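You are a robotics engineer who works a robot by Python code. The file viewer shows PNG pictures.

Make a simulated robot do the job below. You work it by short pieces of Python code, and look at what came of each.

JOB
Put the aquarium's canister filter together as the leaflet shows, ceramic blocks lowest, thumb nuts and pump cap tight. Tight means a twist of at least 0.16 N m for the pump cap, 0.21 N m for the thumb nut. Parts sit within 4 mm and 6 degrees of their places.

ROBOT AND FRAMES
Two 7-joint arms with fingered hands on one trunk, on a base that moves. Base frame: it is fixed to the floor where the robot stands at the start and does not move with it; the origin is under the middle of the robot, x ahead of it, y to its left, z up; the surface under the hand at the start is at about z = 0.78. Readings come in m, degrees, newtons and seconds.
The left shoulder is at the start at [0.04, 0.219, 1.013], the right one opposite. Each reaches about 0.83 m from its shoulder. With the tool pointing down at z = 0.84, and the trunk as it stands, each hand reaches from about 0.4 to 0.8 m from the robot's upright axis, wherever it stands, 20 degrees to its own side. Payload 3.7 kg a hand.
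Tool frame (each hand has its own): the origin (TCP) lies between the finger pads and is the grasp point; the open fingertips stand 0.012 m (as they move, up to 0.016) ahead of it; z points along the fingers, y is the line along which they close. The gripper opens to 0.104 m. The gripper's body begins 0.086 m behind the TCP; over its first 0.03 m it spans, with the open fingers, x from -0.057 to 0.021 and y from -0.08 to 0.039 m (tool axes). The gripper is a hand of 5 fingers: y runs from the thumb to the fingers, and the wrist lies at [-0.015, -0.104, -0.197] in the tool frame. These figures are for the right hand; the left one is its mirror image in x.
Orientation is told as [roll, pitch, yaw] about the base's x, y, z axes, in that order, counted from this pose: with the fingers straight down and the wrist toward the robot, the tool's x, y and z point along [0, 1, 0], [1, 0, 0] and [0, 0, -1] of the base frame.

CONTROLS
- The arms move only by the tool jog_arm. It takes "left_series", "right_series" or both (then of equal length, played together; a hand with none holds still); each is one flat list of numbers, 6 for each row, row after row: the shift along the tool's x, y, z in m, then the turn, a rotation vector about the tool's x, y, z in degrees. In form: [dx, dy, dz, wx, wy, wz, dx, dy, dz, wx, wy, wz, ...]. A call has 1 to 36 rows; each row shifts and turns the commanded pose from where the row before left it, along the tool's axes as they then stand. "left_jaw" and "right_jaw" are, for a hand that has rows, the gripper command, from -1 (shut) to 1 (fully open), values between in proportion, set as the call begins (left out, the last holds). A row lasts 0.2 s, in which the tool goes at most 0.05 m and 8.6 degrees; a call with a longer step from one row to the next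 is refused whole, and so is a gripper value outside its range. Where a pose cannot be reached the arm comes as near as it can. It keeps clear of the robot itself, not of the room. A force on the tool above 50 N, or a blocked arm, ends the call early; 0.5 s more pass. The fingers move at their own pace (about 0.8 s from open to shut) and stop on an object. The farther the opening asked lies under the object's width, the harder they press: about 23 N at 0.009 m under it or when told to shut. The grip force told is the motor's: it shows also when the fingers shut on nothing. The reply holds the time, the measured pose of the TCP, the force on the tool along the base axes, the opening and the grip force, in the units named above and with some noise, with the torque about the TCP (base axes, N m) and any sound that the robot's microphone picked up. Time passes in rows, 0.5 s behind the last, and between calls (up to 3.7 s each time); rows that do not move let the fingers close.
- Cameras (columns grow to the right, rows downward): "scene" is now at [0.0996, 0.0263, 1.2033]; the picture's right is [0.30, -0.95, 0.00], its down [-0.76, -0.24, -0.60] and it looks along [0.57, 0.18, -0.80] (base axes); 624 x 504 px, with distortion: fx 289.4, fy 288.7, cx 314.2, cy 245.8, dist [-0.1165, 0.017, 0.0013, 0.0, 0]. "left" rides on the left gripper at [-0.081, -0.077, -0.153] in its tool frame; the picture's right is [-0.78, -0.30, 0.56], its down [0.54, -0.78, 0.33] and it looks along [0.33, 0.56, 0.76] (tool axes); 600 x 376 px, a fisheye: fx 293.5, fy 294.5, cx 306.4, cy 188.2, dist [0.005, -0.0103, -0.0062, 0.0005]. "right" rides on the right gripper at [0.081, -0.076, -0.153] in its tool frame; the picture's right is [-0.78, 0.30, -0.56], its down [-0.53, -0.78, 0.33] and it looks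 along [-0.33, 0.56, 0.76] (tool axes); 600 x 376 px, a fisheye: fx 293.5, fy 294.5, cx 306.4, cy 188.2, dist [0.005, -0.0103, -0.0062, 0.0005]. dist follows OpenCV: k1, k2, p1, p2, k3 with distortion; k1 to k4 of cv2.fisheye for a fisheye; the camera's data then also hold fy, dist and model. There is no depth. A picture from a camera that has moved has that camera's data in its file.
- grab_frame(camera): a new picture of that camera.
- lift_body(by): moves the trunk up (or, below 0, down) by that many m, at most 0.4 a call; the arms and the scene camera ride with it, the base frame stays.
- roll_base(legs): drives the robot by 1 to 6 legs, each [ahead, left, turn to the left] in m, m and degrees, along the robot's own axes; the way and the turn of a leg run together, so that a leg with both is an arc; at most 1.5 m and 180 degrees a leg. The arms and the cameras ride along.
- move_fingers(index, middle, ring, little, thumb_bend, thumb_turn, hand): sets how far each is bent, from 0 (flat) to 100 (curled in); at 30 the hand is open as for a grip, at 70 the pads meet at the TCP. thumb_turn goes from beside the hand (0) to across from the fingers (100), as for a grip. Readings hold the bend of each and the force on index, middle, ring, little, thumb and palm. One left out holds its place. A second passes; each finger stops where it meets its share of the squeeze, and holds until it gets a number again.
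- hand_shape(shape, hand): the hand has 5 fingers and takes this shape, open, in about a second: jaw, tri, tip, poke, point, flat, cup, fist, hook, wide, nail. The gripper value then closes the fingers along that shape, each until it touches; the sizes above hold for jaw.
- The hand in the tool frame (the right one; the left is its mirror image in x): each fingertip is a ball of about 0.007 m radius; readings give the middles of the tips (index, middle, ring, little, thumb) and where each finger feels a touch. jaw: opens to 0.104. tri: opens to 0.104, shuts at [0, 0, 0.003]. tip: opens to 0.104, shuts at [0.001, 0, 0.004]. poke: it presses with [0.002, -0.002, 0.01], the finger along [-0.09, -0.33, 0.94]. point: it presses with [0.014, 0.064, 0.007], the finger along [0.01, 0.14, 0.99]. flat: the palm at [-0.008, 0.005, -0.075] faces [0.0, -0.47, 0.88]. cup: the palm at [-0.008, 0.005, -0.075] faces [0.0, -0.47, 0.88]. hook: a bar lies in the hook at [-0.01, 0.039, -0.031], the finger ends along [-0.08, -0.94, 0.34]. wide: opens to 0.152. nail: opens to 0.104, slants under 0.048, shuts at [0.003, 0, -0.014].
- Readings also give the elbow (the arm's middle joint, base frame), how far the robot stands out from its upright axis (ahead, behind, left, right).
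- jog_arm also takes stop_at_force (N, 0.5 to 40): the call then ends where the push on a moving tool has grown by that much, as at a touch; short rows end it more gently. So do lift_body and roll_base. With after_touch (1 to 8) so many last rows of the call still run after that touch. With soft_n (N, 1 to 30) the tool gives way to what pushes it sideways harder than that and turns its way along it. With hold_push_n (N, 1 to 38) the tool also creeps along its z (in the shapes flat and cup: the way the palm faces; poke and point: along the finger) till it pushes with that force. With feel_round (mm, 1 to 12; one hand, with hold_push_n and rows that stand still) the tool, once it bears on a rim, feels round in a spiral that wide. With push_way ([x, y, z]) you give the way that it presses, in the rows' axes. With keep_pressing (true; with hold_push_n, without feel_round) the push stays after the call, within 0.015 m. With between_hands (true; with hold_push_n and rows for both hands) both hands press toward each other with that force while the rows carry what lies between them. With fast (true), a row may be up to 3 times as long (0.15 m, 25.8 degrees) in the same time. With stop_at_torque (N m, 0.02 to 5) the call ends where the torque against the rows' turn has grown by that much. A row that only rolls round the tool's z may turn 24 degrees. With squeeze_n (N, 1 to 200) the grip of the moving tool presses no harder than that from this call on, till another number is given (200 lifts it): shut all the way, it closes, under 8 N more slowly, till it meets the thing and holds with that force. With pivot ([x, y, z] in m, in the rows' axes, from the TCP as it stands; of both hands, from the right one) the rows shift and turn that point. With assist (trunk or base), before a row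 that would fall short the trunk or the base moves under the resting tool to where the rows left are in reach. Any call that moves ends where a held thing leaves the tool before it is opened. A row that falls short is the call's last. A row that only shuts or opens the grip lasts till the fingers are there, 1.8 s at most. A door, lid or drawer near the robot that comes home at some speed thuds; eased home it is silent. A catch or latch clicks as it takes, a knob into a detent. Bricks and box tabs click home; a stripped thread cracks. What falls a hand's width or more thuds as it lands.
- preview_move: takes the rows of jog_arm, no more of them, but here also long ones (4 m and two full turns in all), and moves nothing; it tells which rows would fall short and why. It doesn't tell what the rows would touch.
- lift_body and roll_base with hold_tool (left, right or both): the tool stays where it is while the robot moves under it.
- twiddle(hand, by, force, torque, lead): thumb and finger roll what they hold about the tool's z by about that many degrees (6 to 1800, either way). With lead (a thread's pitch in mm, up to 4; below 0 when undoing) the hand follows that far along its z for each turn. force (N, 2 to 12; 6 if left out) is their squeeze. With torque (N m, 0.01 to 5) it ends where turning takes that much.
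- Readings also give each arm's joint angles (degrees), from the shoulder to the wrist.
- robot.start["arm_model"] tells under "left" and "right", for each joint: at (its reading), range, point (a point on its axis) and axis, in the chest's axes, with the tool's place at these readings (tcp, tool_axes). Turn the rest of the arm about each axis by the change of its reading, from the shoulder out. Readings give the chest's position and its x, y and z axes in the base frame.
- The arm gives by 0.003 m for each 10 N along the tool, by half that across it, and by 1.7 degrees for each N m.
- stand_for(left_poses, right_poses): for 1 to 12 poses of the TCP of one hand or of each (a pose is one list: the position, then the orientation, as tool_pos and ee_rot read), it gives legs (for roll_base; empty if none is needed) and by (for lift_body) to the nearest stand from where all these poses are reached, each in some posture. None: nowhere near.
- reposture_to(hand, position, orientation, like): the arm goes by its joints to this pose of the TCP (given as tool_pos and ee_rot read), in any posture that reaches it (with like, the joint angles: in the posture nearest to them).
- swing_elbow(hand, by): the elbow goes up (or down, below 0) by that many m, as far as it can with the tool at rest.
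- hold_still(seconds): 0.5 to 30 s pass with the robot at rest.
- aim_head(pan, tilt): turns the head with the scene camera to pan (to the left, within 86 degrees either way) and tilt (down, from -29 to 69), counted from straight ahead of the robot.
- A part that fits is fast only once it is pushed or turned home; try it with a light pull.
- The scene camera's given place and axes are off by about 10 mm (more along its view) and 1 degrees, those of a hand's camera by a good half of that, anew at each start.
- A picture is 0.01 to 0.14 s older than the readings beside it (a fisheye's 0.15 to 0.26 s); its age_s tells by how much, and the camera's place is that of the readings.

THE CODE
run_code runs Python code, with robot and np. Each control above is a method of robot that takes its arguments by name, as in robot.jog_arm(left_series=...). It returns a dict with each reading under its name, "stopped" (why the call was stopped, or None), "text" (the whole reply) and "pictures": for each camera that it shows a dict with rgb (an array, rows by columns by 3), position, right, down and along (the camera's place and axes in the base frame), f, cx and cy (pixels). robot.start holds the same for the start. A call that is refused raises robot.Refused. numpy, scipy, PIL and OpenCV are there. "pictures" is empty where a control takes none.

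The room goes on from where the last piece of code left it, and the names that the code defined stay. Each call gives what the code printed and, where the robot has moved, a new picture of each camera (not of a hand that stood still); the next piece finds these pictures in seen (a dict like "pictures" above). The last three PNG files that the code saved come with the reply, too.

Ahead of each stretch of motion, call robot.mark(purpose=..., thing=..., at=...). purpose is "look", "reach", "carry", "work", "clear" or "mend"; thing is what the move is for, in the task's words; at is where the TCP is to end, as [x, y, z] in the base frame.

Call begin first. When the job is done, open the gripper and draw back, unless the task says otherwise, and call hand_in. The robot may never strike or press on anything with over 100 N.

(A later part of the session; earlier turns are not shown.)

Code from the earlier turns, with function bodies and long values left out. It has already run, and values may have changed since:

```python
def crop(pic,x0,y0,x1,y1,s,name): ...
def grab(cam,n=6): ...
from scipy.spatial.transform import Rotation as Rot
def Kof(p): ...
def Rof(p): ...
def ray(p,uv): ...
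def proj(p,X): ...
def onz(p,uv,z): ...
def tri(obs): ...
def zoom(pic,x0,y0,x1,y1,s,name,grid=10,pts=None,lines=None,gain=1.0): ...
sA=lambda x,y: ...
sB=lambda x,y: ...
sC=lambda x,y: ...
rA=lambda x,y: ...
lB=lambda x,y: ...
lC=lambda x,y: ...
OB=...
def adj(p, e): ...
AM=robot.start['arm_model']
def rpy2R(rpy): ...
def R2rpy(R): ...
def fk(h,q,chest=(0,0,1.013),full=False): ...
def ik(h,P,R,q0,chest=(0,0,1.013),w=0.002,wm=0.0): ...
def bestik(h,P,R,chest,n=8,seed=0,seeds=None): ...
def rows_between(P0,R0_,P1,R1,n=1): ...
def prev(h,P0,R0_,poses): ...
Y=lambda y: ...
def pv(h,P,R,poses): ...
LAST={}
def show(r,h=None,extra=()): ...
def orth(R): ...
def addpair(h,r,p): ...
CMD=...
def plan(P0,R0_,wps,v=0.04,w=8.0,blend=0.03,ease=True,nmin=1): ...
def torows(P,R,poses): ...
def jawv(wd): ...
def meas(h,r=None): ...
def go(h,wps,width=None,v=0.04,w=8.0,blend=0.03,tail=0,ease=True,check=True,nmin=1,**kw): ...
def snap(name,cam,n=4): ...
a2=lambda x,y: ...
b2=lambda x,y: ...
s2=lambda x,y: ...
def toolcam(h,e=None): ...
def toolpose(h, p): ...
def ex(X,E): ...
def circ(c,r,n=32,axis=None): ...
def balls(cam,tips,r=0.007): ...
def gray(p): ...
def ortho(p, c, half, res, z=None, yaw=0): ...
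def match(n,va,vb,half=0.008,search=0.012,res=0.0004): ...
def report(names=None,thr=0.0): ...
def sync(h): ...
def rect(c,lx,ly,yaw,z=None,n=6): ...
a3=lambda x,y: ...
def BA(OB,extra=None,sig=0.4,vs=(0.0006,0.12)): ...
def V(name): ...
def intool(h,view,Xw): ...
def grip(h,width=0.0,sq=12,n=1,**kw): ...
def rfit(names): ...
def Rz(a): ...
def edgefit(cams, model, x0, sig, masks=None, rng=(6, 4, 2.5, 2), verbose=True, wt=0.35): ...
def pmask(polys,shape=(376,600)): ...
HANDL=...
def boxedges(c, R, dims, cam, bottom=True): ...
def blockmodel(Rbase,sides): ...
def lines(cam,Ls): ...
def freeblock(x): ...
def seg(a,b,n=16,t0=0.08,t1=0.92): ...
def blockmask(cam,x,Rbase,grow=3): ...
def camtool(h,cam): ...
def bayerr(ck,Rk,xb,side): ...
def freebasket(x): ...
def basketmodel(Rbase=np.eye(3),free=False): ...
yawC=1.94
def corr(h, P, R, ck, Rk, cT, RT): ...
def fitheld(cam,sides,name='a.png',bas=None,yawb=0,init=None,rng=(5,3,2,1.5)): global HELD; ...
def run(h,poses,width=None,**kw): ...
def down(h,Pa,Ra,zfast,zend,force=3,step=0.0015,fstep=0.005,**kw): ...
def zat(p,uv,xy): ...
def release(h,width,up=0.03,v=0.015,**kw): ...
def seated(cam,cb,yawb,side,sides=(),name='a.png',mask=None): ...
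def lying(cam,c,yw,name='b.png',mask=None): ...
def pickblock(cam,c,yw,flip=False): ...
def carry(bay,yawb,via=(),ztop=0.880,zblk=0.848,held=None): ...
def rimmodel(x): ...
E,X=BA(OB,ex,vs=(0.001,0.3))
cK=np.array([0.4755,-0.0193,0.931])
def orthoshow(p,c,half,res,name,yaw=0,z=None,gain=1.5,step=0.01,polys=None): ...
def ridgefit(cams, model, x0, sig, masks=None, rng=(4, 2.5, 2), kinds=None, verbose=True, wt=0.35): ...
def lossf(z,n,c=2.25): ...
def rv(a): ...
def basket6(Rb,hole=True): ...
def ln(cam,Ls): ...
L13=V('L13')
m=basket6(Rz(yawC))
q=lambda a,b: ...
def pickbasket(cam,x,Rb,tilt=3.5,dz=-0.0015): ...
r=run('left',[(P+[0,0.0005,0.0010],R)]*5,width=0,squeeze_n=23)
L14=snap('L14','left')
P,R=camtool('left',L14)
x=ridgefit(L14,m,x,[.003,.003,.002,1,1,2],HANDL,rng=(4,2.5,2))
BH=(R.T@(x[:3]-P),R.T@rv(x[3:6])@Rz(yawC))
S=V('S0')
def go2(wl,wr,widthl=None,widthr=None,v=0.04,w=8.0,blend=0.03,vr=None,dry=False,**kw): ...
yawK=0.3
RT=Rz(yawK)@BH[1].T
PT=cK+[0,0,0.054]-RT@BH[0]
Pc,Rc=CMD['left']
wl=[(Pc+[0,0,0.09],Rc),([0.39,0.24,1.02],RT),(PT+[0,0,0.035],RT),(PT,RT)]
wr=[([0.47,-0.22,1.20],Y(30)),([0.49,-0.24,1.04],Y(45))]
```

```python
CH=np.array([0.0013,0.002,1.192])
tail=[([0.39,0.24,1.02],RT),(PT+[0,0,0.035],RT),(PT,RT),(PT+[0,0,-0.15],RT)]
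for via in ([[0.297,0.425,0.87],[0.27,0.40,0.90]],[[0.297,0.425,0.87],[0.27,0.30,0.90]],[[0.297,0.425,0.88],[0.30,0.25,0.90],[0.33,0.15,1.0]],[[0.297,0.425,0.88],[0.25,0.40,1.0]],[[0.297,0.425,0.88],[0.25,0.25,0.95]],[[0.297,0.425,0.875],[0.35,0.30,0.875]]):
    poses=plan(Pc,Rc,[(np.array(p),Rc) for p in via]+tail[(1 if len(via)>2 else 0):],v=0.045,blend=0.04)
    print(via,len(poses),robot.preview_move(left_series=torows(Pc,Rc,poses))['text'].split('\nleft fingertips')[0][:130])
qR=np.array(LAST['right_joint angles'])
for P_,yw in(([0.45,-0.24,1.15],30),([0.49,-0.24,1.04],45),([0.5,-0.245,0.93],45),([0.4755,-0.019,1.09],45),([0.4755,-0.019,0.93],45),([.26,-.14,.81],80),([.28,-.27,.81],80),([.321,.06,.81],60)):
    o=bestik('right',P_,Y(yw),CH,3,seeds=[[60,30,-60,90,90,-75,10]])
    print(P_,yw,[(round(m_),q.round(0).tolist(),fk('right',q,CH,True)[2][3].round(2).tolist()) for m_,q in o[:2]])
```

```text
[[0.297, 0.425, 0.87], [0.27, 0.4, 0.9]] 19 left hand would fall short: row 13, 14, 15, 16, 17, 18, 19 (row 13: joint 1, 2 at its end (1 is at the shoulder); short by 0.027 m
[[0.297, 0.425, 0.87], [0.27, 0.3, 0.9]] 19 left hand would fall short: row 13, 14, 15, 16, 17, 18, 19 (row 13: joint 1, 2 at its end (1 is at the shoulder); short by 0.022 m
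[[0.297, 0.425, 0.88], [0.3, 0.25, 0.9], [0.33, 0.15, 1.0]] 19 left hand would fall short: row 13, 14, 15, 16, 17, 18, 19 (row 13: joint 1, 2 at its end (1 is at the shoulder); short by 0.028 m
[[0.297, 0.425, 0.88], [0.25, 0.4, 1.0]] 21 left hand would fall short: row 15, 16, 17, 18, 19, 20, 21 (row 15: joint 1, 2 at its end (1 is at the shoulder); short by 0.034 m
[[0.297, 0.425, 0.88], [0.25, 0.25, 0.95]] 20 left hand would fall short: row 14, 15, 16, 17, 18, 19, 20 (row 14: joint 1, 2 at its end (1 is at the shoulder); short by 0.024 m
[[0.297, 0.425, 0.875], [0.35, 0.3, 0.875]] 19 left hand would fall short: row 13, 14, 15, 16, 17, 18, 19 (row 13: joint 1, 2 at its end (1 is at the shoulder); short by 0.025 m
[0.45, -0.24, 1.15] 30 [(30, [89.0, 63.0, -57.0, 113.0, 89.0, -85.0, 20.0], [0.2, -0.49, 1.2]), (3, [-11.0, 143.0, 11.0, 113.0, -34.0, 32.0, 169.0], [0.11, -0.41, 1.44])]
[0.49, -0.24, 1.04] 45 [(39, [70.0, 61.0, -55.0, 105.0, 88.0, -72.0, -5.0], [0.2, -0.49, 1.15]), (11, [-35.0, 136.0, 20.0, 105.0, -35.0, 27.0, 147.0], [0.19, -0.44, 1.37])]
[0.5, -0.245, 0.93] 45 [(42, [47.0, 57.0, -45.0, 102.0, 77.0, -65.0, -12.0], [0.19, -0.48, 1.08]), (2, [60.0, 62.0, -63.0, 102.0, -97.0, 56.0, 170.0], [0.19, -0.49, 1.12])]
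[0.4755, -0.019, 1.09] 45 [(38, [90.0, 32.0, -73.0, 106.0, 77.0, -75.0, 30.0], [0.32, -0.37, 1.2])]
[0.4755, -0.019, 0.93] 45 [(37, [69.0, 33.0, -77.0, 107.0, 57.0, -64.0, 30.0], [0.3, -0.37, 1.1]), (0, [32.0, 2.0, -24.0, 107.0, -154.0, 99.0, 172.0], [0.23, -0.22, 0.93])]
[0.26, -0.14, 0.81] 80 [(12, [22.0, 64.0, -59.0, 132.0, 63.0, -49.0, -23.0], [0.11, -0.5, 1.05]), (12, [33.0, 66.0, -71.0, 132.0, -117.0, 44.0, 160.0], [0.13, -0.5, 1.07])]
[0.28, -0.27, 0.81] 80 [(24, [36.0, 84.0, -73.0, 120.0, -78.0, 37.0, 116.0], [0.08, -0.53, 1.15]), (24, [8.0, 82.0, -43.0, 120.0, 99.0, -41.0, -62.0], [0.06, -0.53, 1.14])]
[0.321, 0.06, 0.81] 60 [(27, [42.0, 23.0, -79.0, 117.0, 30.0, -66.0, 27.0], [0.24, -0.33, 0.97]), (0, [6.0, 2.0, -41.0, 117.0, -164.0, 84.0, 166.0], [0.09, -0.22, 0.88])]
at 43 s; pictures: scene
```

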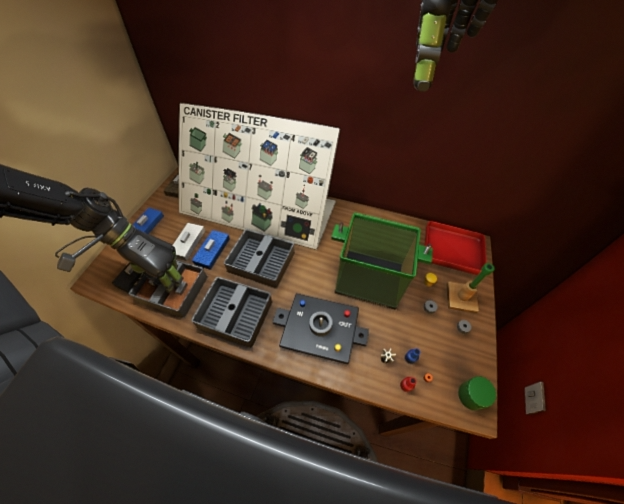

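```python
qL=np.array(LAST['left_joint angles'])
p0,r0=fk('left',qL,CH); print(p0,R2rpy(r0),LAST['left_tool_pos'])
def jac(h,q,ch):
    p,r=fk(h,q,ch); J=np.zeros((6,7))
    for i in range(7):
        d=q.copy(); d[i]+=0.01; p2,r2=fk(h,d,ch); J[:3,i]=(p2-p)/np.radians(.01); J[3:,i]=Rot.from_matrix(r2@r.T).as_rotvec()/np.radians(.01)
    return J
def selfmotion(h,q,P,R,n=70,step=4):
    out=[]; prevn=None; rg=np.array(AM[h]['range'])
    for k in range(n):
        J=jac(h,q,CH); nvec=np.linalg.svd(J)[2][-1]
        if prevn is None:
            if fk(h,q+nvec*.5,CH,True)[2][3][2]>fk(h,q,CH,True)[2][3][2]: nvec=-nvec
        elif nvec@prevn<0: nvec=-nvec
        prevn=nvec; q=q+nvec*step
        for it in range(2):
            p,r=fk(h,q,CH); e=np.r_[P-p,Rot.from_matrix(R@r.T).as_rotvec()]; J=jac(h,q,CH); q=q+np.degrees(J.T@np.linalg.solve(J@J.T+1e-5*np.eye(6),e))
        out.append(np.r_[q,fk(h,q,CH,True)[2][3]])
        if (q<rg[:,0]).any() or (q>rg[:,1]).any(): break
    return np.array(out)
for dz in(0.0,0.03,0.045,0.06,0.08,0.12):
    q=qL.copy()
    for s in np.linspace(0,1,6)[1:]: q,e,m_=ik('left',p0+[0,0,dz*s],r0,q,CH,w=0.01)
    o=selfmotion('left',q,p0+[0,0,dz],r0); print('dz',dz); print(np.round(np.r_[o[::10],o[-1:]],2))
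```

```text
[0.2962 0.4251 0.8186] [  0.4651   3.4359 -89.1973] [0.2979, 0.4244, 0.82]
dz 0.0
[[-45.13 111.16  -8.03  96.8  -21.33  43.73  54.74   0.13   0.52   1.26]
 [-43.78  95.74   5.69  96.8  -47.29  53.21  73.11   0.08   0.54   1.2 ]
 [-68.41  91.47  34.59  96.79 -53.35  56.9   76.84   0.07   0.54   1.19]
 [-68.41  91.47  34.59  96.79 -53.35  56.9   76.84   0.07   0.54   1.19]]
dz 0.03
[[ -34.95  113.65  -15.9    99.68  -20.22   45.53   55.74    0.13    0.51    1.28]
 [ -19.13   98.53  -16.71   99.68  -45.25   54.72   74.2     0.07    0.53    1.23]
 [   9.94   93.01  -40.07   99.68  -53.06   59.68   79.29    0.06    0.54    1.2 ]
 [  38.88   92.06  -67.54   99.69  -54.93   61.04   80.43    0.05    0.54    1.19]
 [  67.6    91.91  -95.33   99.69  -56.08   61.92   81.12    0.05    0.54    1.19]
 [  96.37   92.28 -123.06   99.69  -57.34   62.91   81.85    0.05    0.54    1.18]
 [ 122.58   93.68 -147.49   99.69  -59.46   64.66   83.06    0.04    0.54    1.17]]
dz 0.045
[[ -30.77  115.2   -19.02  100.91  -19.32   46.53   55.98    0.12    0.51    1.29]
 [ -13.21  100.56  -21.79  100.91  -43.6    55.31   74.29    0.07    0.53    1.24]
 [  15.98   94.56  -44.49  100.91  -52.36   60.87   80.19    0.05    0.54    1.21]
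 [  45.18   93.29  -71.53  100.92  -55.04   62.89   81.87    0.05    0.54    1.2 ]
 [  74.15   93.15  -98.99  100.92  -56.83   64.32   82.96    0.04    0.54    1.19]
 [ 103.22   93.91 -126.29  100.92  -58.9    66.07   84.16    0.04    0.54    1.18]
 [ 126.89   96.14 -147.16  100.92  -61.99   68.88   85.89    0.03    0.54    1.17]]
dz 0.06
[[ -27.07  116.84  -21.64  102.    -18.36   47.63   56.18    0.12    0.51    1.31]
 [  -8.68  102.42  -25.21  102.    -42.22   56.15   74.55    0.07    0.53    1.25]
 [  20.51   95.92  -47.14  102.01  -51.84   62.31   81.21    0.05    0.54    1.22]
 [  49.91   94.39  -73.77  102.01  -55.18   64.9    83.36    0.04    0.54    1.2 ]
 [  79.09   94.29 -100.93  102.01  -57.5    66.86   84.79    0.04    0.54    1.19]
 [ 108.43   95.44 -127.77  102.01  -60.24   69.35   86.41    0.03    0.54    1.18]
 [ 132.35   98.73 -147.66  102.01  -64.43   73.5    88.7     0.02    0.53    1.16]]
dz 0.08
[[ -22.76  119.1   -24.46  103.25  -17.07   49.26   56.44    0.11    0.5     1.32]
 [  -3.9   104.72  -28.21  103.25  -40.64   57.58   75.07    0.06    0.53    1.26]
 [  25.19   97.54  -49.06  103.25  -51.25   64.48   82.69    0.04    0.54    1.22]
 [  54.82   95.69  -75.18  103.26  -55.29   67.78   85.38    0.03    0.54    1.2 ]
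 [  84.23   95.62 -101.96  103.26  -58.16   70.36   87.19    0.03    0.54    1.19]
 [ 113.85   97.21 -128.26  103.26  -61.59   73.72   89.24    0.02    0.54    1.17]
 [ 140.89  102.56 -148.89  103.26  -67.71   80.48   92.53    0.02    0.53    1.14]]
dz 0.12
[[ -15.67  123.6   -28.3   105.    -14.65   53.1    57.14    0.1     0.49    1.35]
 [   3.18  108.8   -31.01  105.01  -37.92   61.21   76.48    0.05    0.52    1.29]
 [  31.88  100.15  -49.57  105.01  -50.1    69.45   85.85    0.03    0.53    1.23]
 [  61.83   97.65  -74.79  105.01  -55.09   73.89   89.42    0.02    0.54    1.21]
 [  91.56   97.51 -100.99  105.02  -58.58   77.38   91.77    0.02    0.54    1.19]
 [ 121.5    99.5  -126.57  105.01  -62.62   81.87   94.34    0.02    0.54    1.16]
 [ 151.53  107.07 -147.39  105.01  -70.36   91.75   98.65    0.02    0.53    1.11]
 [ 151.53  107.07 -147.39  105.01  -70.36   91.75   98.65    0.02    0.53    1.11]]
at 43 s; pictures: none, as the robot has not moved
```

```python
THING='first basket'
robot.mark(purpose='carry',thing='first basket with the ceramic blocks',at=[0.470,-0.021,0.834])
Pc,Rc=CMD['left']
r=go('left',[(Pc+[0,0,0.0115],Rc)],v=0.006,tail=2)
if r['left_grasp_force']>15:
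    r=robot.swing_elbow(hand='left',by=-0.16); show(r,'left')
    Pc,Rc=CMD['left']
    poses=plan(Pc,Rc,[(Pc+[0,0,0.08],Rc)]+tail,v=0.04,blend=0.05)
    print(robot.preview_move(left_series=torows(Pc,Rc,poses))['text'])
```

```text
t=44.7 | stopped=None | tool_pos=[0.2958, 0.4248, 0.8293] | ee_rot=[0.4, 3.5, -89.2] | force=[0.2, 0.1, -3.1] | wrist_torque=[-0.02, 0.0, 0.0] | gripper_width=0.0145 | grasp_force=23.1 | finger forces=[12.1, 9.2, 0.0, 0.1, 21.4, 0.0] | joint angles=[-42.1, 113.5, -11.7, 98.2, -18.4, 43.3, 53.3] | elbow=[0.1358, 0.51, 1.2716]
   NEW {'left_mean force': [-0.62, 0.08, -2.67], 'left_touch': [[-0.0086, 0.0099, 0.0045], [0.0085, 0.0098, 0.0042], None, None, [0.0003, -0.0126, 0.0031]], 'right_mean force': [0.12, -0.18, -0.1], "left joints allow a turn about the tool's z of": [220.0, -210.0]}
   meas-cmd mm [-1.1 -0.9 -2.5] deg [ 0.42 -0.1  -0.37] rows 6
t=46.2 | stopped=None | tool_pos=[0.297, 0.4246, 0.8293] | ee_rot=[0.4, 3.5, -89.2] | force=[-0.5, 0.0, -3.0] | wrist_torque=[-0.04, 0.02, 0.0] | gripper_width=0.0145 | grasp_force=22.7 | finger forces=[12.1, 9.2, 0.1, 0.1, 21.2, 0.1] | joint angles=[-29.2, 90.7, -2.5, 98.2, -54.9, 58.3, 79.0] | elbow=[0.0559, 0.5366, 1.1871]
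   NEW {'left_touch': [[-0.0092, 0.0106, 0.0043], [0.009, 0.0104, 0.0035], None, None, [-0.0002, -0.0117, 0.0029]], 'left hand out of reach, approached as far as the arm can': 'row 1'}
every row is in reach
left fingertips at the last pose, as now bent (base frame): [[0.458, -0.037, 0.824], [0.476, -0.038, 0.824], [0.492, -0.023, 0.895], [0.504, -0.022, 0.901], [0.467, -0.007, 0.827]]
at 46 s; pictures: scene, left
```

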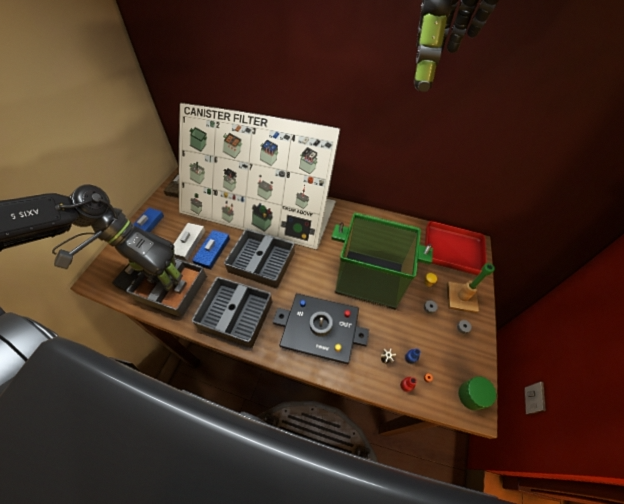

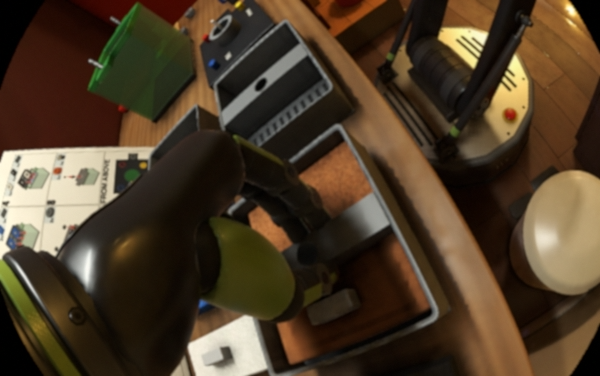

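```python
qR=np.array(LAST['right_joint angles'])
HP=np.array([[0,0.07,0.005],[0,-0.07,0.005],[-.05,.06,-.02],[0.09,-0.085,-0.16],[-.015,-.104,-.197]])
for P_,yw in(([0.48,-0.24,1.06],45),([0.44,-0.24,1.12],40)):
    m_,qT=bestik('right',P_,Y(yw),CH,0,seeds=[[70,50,-60,100,88,-75,0]])[0]; print(qT.round(0))
    for s in np.linspace(0,1,9):
        p,r_,pts=fk('right',qR+(qT-qR)*s,CH,True); H=HP@r_.T+p
        print(round(s,2),p.round(2),'min',H.min(0).round(2),'max',H.max(0).round(2),'elb',pts[3].round(2))
```

```text
[ 78.  64. -63. 107.  92. -70.  -3.]
0.0 [ 0.43 -0.    1.29] min [ 0.32 -0.05  1.28] max [0.5  0.09 1.49] elb [ 0.3  -0.28  1.36]
0.12 [0.37 0.06 1.28] min [ 0.31 -0.06  1.25] max [0.43 0.08 1.48] elb [ 0.31 -0.32  1.33]
0.25 [0.33 0.1  1.35] min [ 0.29 -0.1   1.27] max [0.42 0.13 1.5 ] elb [ 0.31 -0.35  1.3 ]
0.38 [0.36 0.08 1.44] min [ 0.34 -0.14  1.37] max [0.49 0.12 1.5 ] elb [ 0.3  -0.38  1.27]
0.5 [0.46 0.01 1.49] min [ 0.4  -0.18  1.38] max [0.53 0.07 1.53] elb [ 0.29 -0.41  1.25]
0.62 [ 0.57 -0.08  1.45] min [ 0.43 -0.22  1.29] max [ 0.59 -0.01  1.47] elb [ 0.27 -0.43  1.22]
0.75 [ 0.63 -0.16  1.32] min [ 0.43 -0.26  1.22] max [ 0.64 -0.1   1.38] elb [ 0.25 -0.46  1.2 ]
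0.88 [ 0.6  -0.21  1.17] min [ 0.4  -0.29  1.14] max [ 0.64 -0.16  1.29] elb [ 0.22 -0.48  1.18]
1.0 [ 0.48 -0.24  1.06] min [ 0.36 -0.32  1.05] max [ 0.56 -0.19  1.26] elb [ 0.19 -0.5   1.17]
[ 87.  68. -62. 114.  95. -77.   8.]
0.0 [ 0.43 -0.    1.29] min [ 0.32 -0.05  1.28] max [0.5  0.09 1.49] elb [ 0.3  -0.28  1.36]
0.12 [0.37 0.06 1.29] min [ 0.3  -0.06  1.26] max [0.43 0.08 1.49] elb [ 0.3  -0.32  1.34]
0.25 [0.32 0.1  1.36] min [ 0.27 -0.1   1.29] max [0.4  0.13 1.51] elb [ 0.3  -0.35  1.31]
0.38 [0.34 0.07 1.47] min [ 0.32 -0.14  1.39] max [0.46 0.12 1.52] elb [ 0.29 -0.38  1.29]
0.5 [0.43 0.   1.52] min [ 0.37 -0.18  1.41] max [0.49 0.07 1.56] elb [ 0.28 -0.41  1.26]
0.62 [ 0.53 -0.08  1.49] min [ 0.39 -0.22  1.32] max [ 0.55 -0.01  1.52] elb [ 0.26 -0.44  1.24]
0.75 [ 0.59 -0.16  1.37] min [ 0.39 -0.26  1.27] max [ 0.6  -0.1   1.44] elb [ 0.24 -0.47  1.22]
0.88 [ 0.56 -0.21  1.22] min [ 0.36 -0.29  1.19] max [ 0.6  -0.16  1.34] elb [ 0.21 -0.49  1.21]
1.0 [ 0.44 -0.24  1.12] min [ 0.32 -0.32  1.11] max [ 0.52 -0.2   1.32] elb [ 0.18 -0.5   1.19]
at 46 s; pictures: none, as the robot has not moved
```

```python
robot.mark(purpose='clear',thing='right hand, out of the basket\'s way to the tube',at=[0.48,-0.24,1.06])
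try:
    r=robot.reposture_to(hand='right',position=[0.48,-0.24,1.06],orientation=[0,0,45],like=[78,64,-63,107,92,-70,-3]); show(r,'right'); ok=True
    CMD['right']=(np.array([0.48,-0.24,1.06]),Y(45))
except robot.Refused as e: print('refused',e); ok=False
if ok and not r['stopped']:
    R2=snap('R2','right',6)
    robot.mark(purpose='carry',thing='first basket with the ceramic blocks',at=[0.470,-0.021,0.834])
    Pc,Rc=CMD['left']
    r=go('left',[(Pc+[0,0,0.08],Rc),([0.39,0.24,1.02],RT),(PT+[0,0,0.038],RT),(PT+[0,0,0.004],RT)],v=0.028,blend=0.05)
    L15=snap('L15','left'); R3=snap('R3','right'); S15=snap('S15','scene')
```

```text
t=52.1 | stopped=None | tool_pos=[0.4806, -0.2405, 1.0605] | ee_rot=[0.0, 0.1, 44.8] | force=[0.5, 0.2, -0.2] | wrist_torque=[0.01, 0.03, 0.03] | gripper_width=0.1037 | grasp_force=0.0 | finger forces=[0.0, 0.1, 0.0, 0.0, 0.1, 0.0] | joint angles=[78.3, 64.1, -63.3, 107.2, 91.6, -70.1, -3.0] | elbow=[0.1934, -0.4958, 1.1742]
   NEW {'left_touch': [[-0.0096, 0.0103, 0.0036], [0.0077, 0.0104, 0.0034], None, None, [-0.0002, -0.0117, 0.0036]]}
t=58.8 | stopped=None | tool_pos=[0.4688, -0.0227, 0.9849] | ee_rot=[0.0, 3.7, -90.7] | force=[0.6, -0.2, -3.1] | wrist_torque=[0.0, 0.01, 0.03] | gripper_width=0.0132 | grasp_force=22.9 | finger forces=[12.5, 10.2, 0.1, 0.0, 22.7, 0.0] | joint angles=[62.4, 14.0, -50.3, 88.3, -103.7, 89.1, 150.2] | elbow=[0.3241, 0.2839, 1.0633]
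   NEW {'left_touch': [[-0.0093, 0.0098, 0.0037], [0.0077, 0.0093, 0.0039], None, None, [-0.001, -0.0121, 0.0034]], "left joints allow a turn about the tool's z of": [320.0, -20.0]}
   meas-cmd mm [-1.1 -1.7 -1.9] deg [ 0.13 -0.04 -0.19] rows 23
at 59 s; pictures: scene, right, left
```

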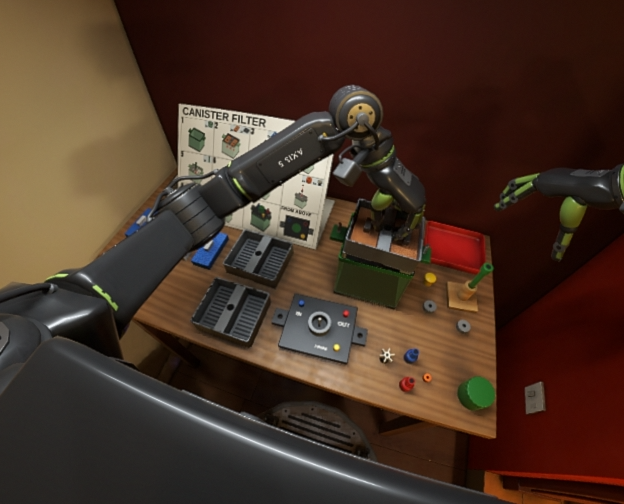

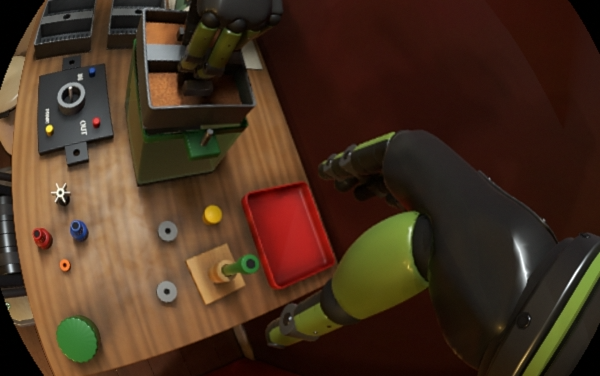

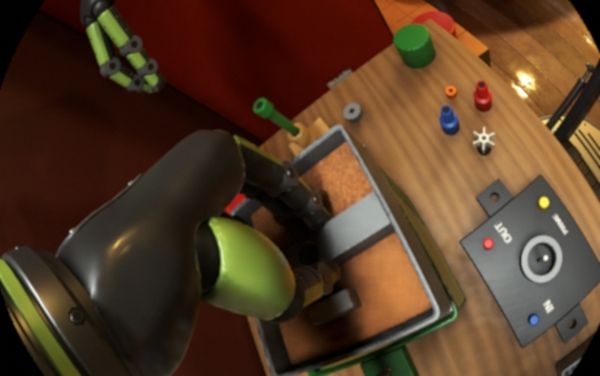

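```python
names=['stLt','stRt','stLb','stRb','Knl','Kfl','Knr','Kfr','pegB','pegR','pegY','earL','earR','shaft','ring','Hfl','Hnl','Hfr','Hnr','Kbnl','imp','nut1','yel']
zoom(V('R2'),20,0,290,200,5,'a.png',20,gain=1.5,pts=[proj(V('R2'),X[n]) for n in names])
zoom(V('L15'),300,100,600,376,4.5,'b.png',20,gain=1.6,pts=[proj(V('L15'),X[n]) for n in names])
zoom(V('R3'),110,0,280,190,7,'c.png',20,gain=1.8,pts=[proj(V('R3'),X[n]) for n in names]);
```

```text
at 59 s; pictures: a.png, b.png, c.png
```

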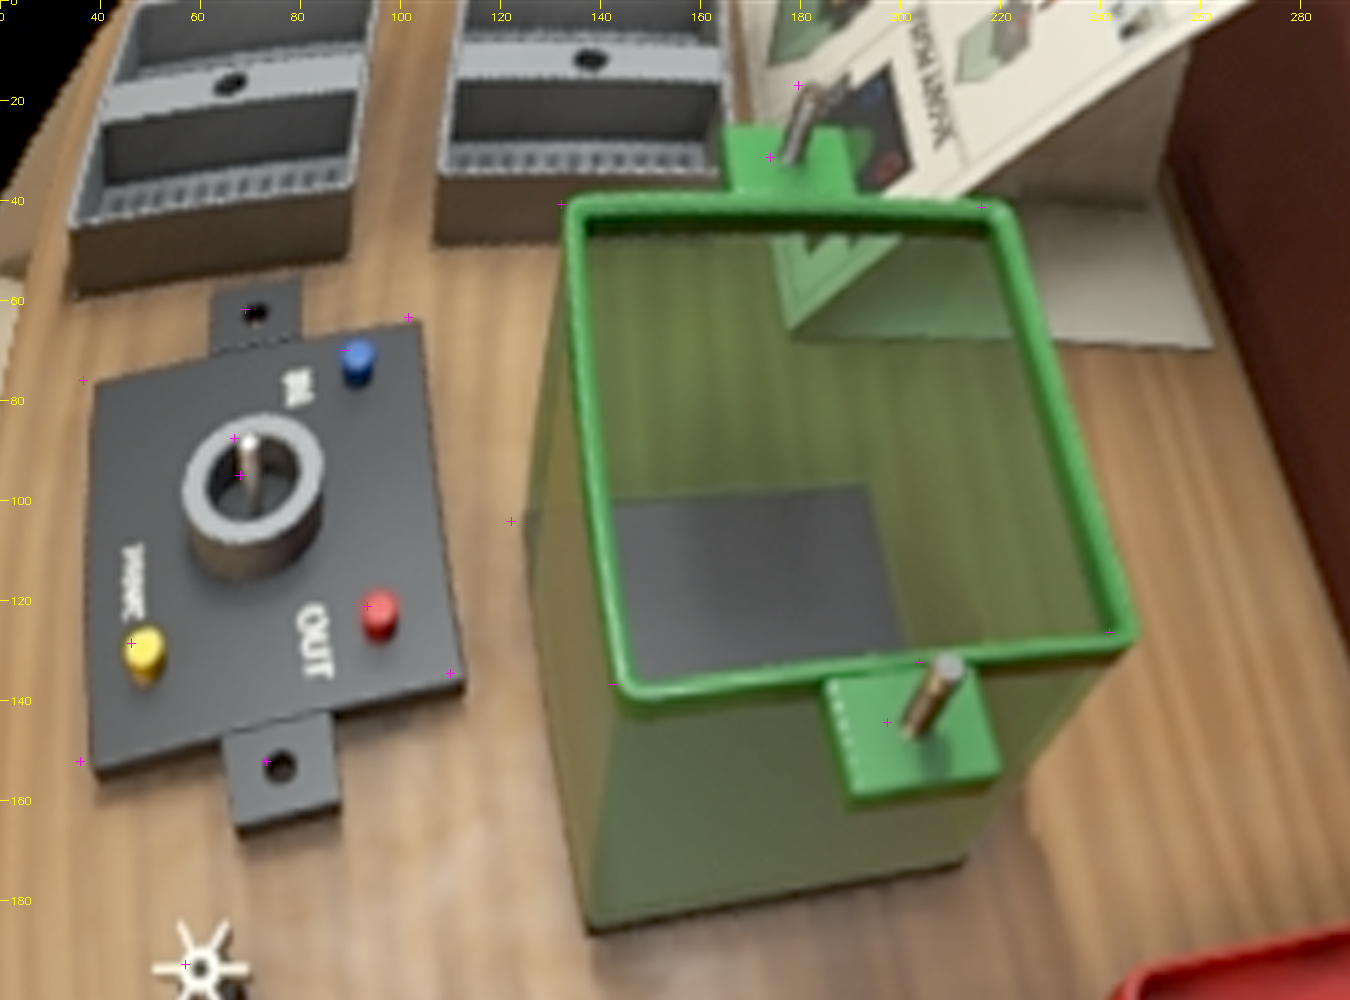

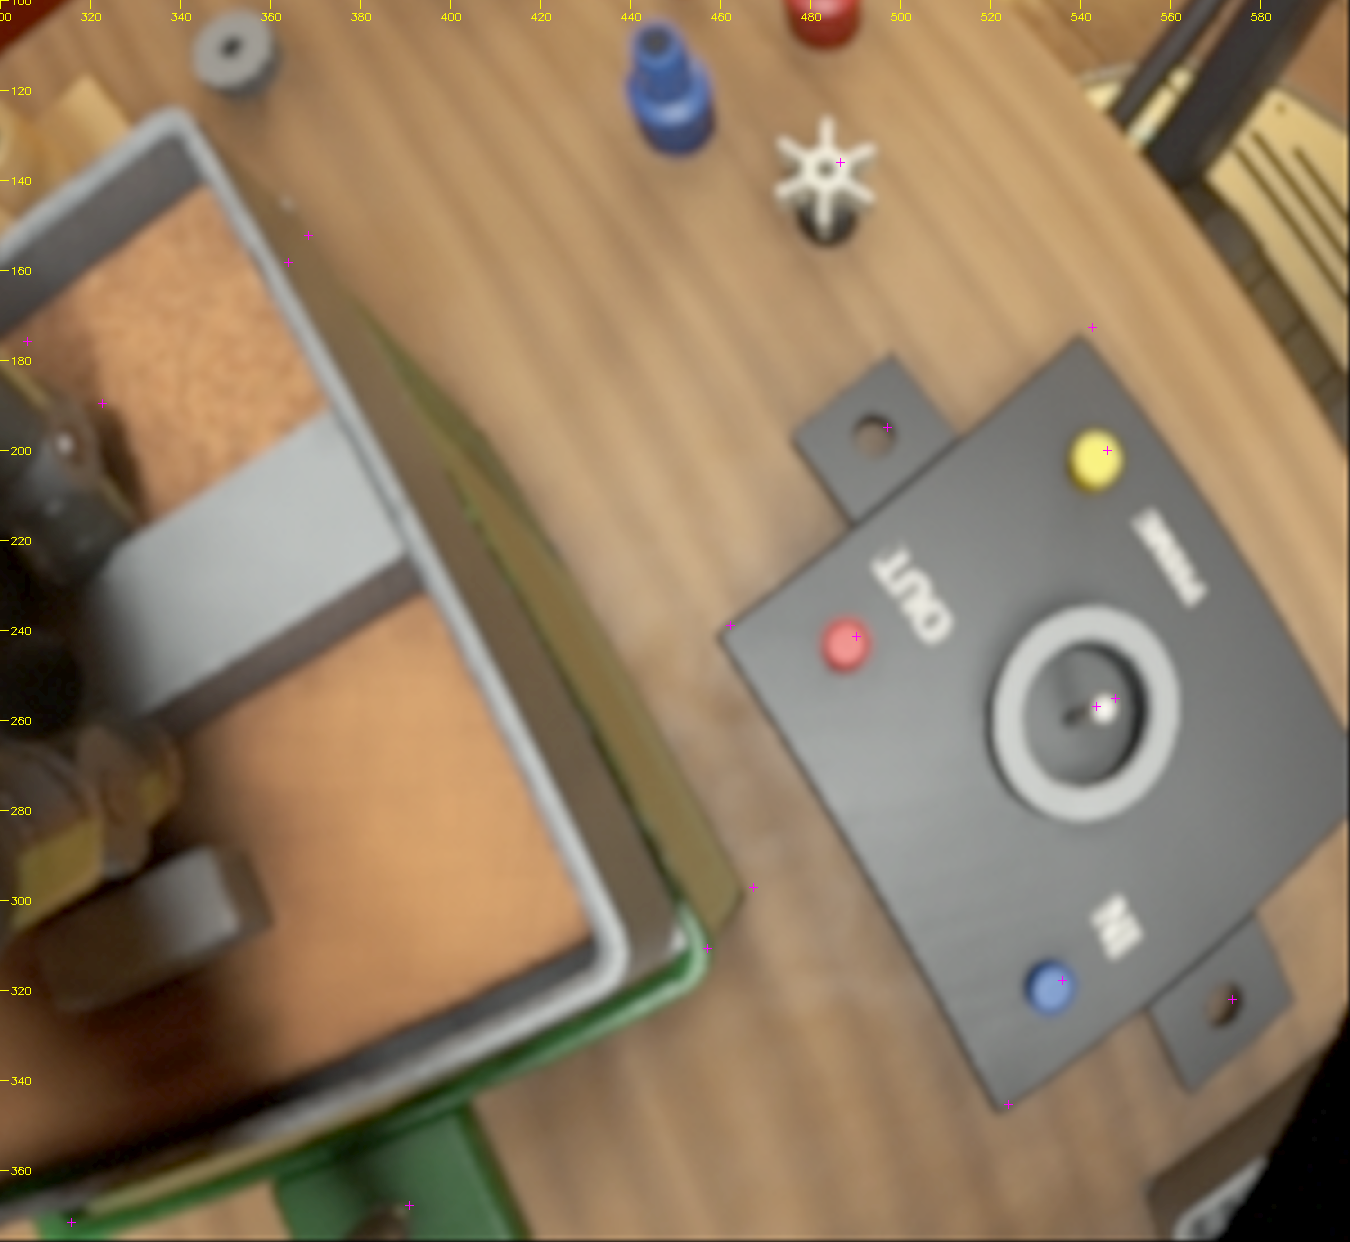

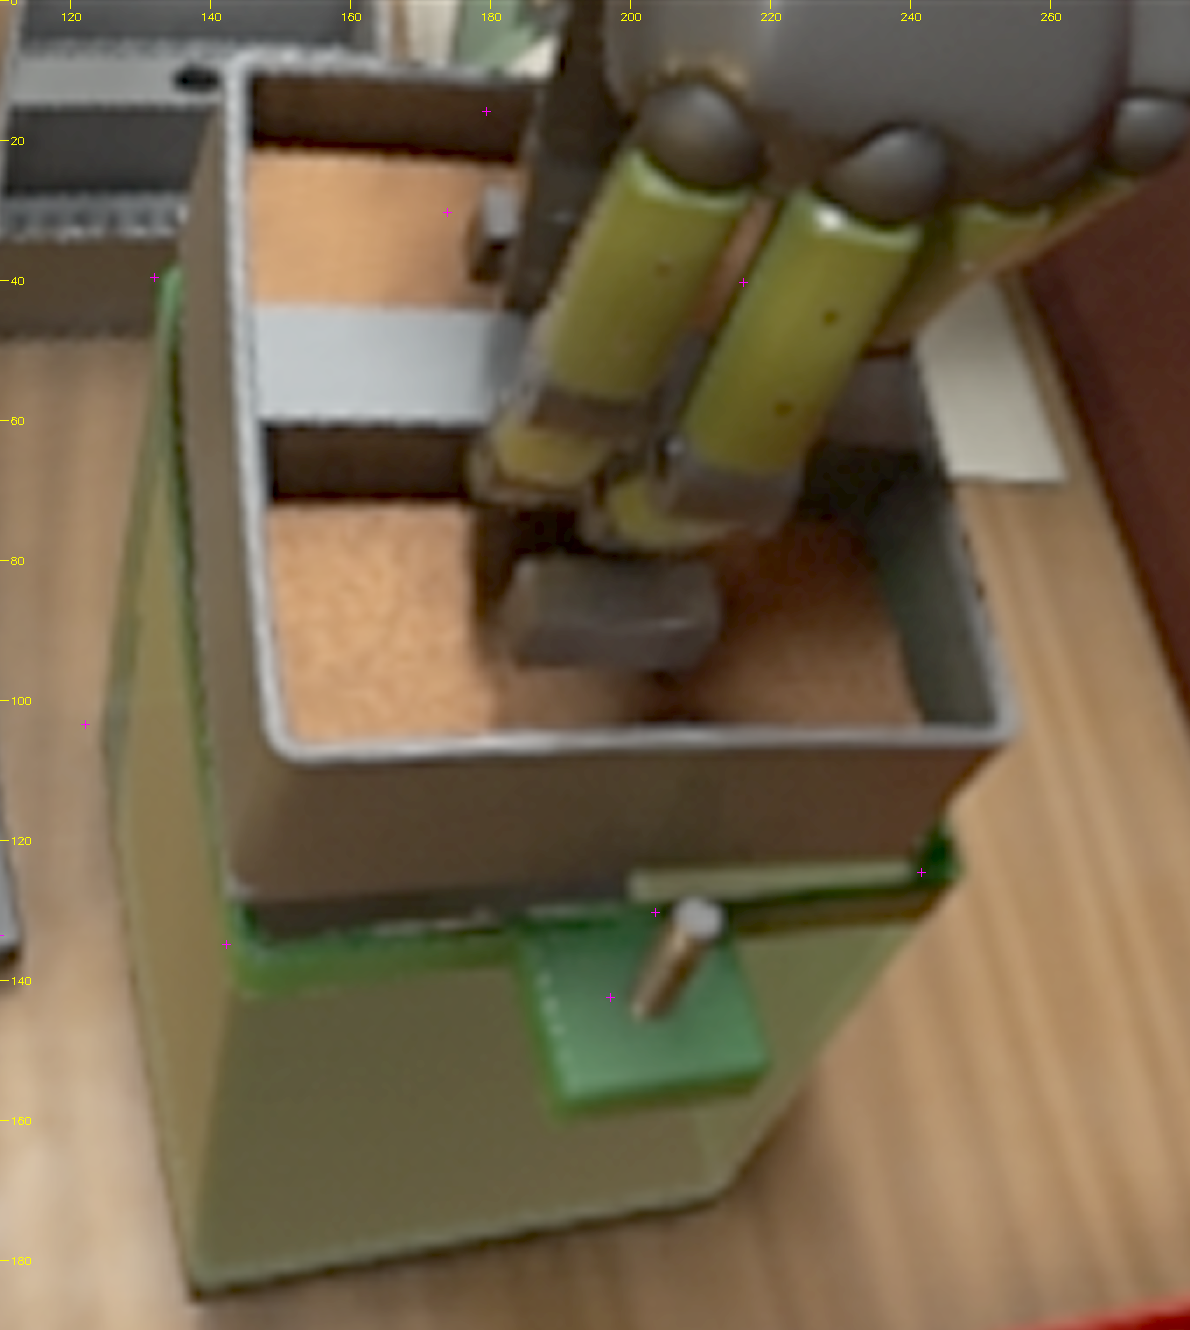

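```python
q=lambda x,y:(20+x/5,y/5)
for n,uv in dict(earL=(255,312),earR=(280,766),pegB=(359,353),pegR=(379,608),pegY=(144,646),shaft=(247,442),ring=(254,478),Hfl=(421,320),Hnl=(95,383),Hfr=(465,680),Hnr=(95,768),stLt=(813,88),stRt=(949,664),Knl=(575,207),Kfl=(1000,210),Kfr=(1128,636),Knr=(627,688),imp=(200,968),Bh=(231,83),Ah=(590,60),leaf=(790,331)).items(): OB[n]['R2']=q(*uv)
q=lambda x,y:(300+x/4.5,100+y/4.5)
for n,uv in dict(earR=(874,435),earL=(1223,1004),pegY=(1096,459),pegR=(845,644),pegB=(1051,986),shaft=(1103,708),ring=(1086,713),Hnr=(1080,335),Hfr=(716,636),Hfl=(999,1113),imp=(825,169),Knl=(697,975)).items(): OB[n]['L15']=q(*uv)
OB['nut2']=dict(S0=sC(717,594),L15=q(231,47)); OB['blue']=dict(S0=sC(384,768),L15=q(656,40))
zoom(V('R2'),20,170,290,376,5,'a.png',20,gain=1.5)
zoom(V('L15'),240,10,520,160,5,'b.png',20,gain=1.5);
```

```text
at 59 s; pictures: a.png, b.png
```

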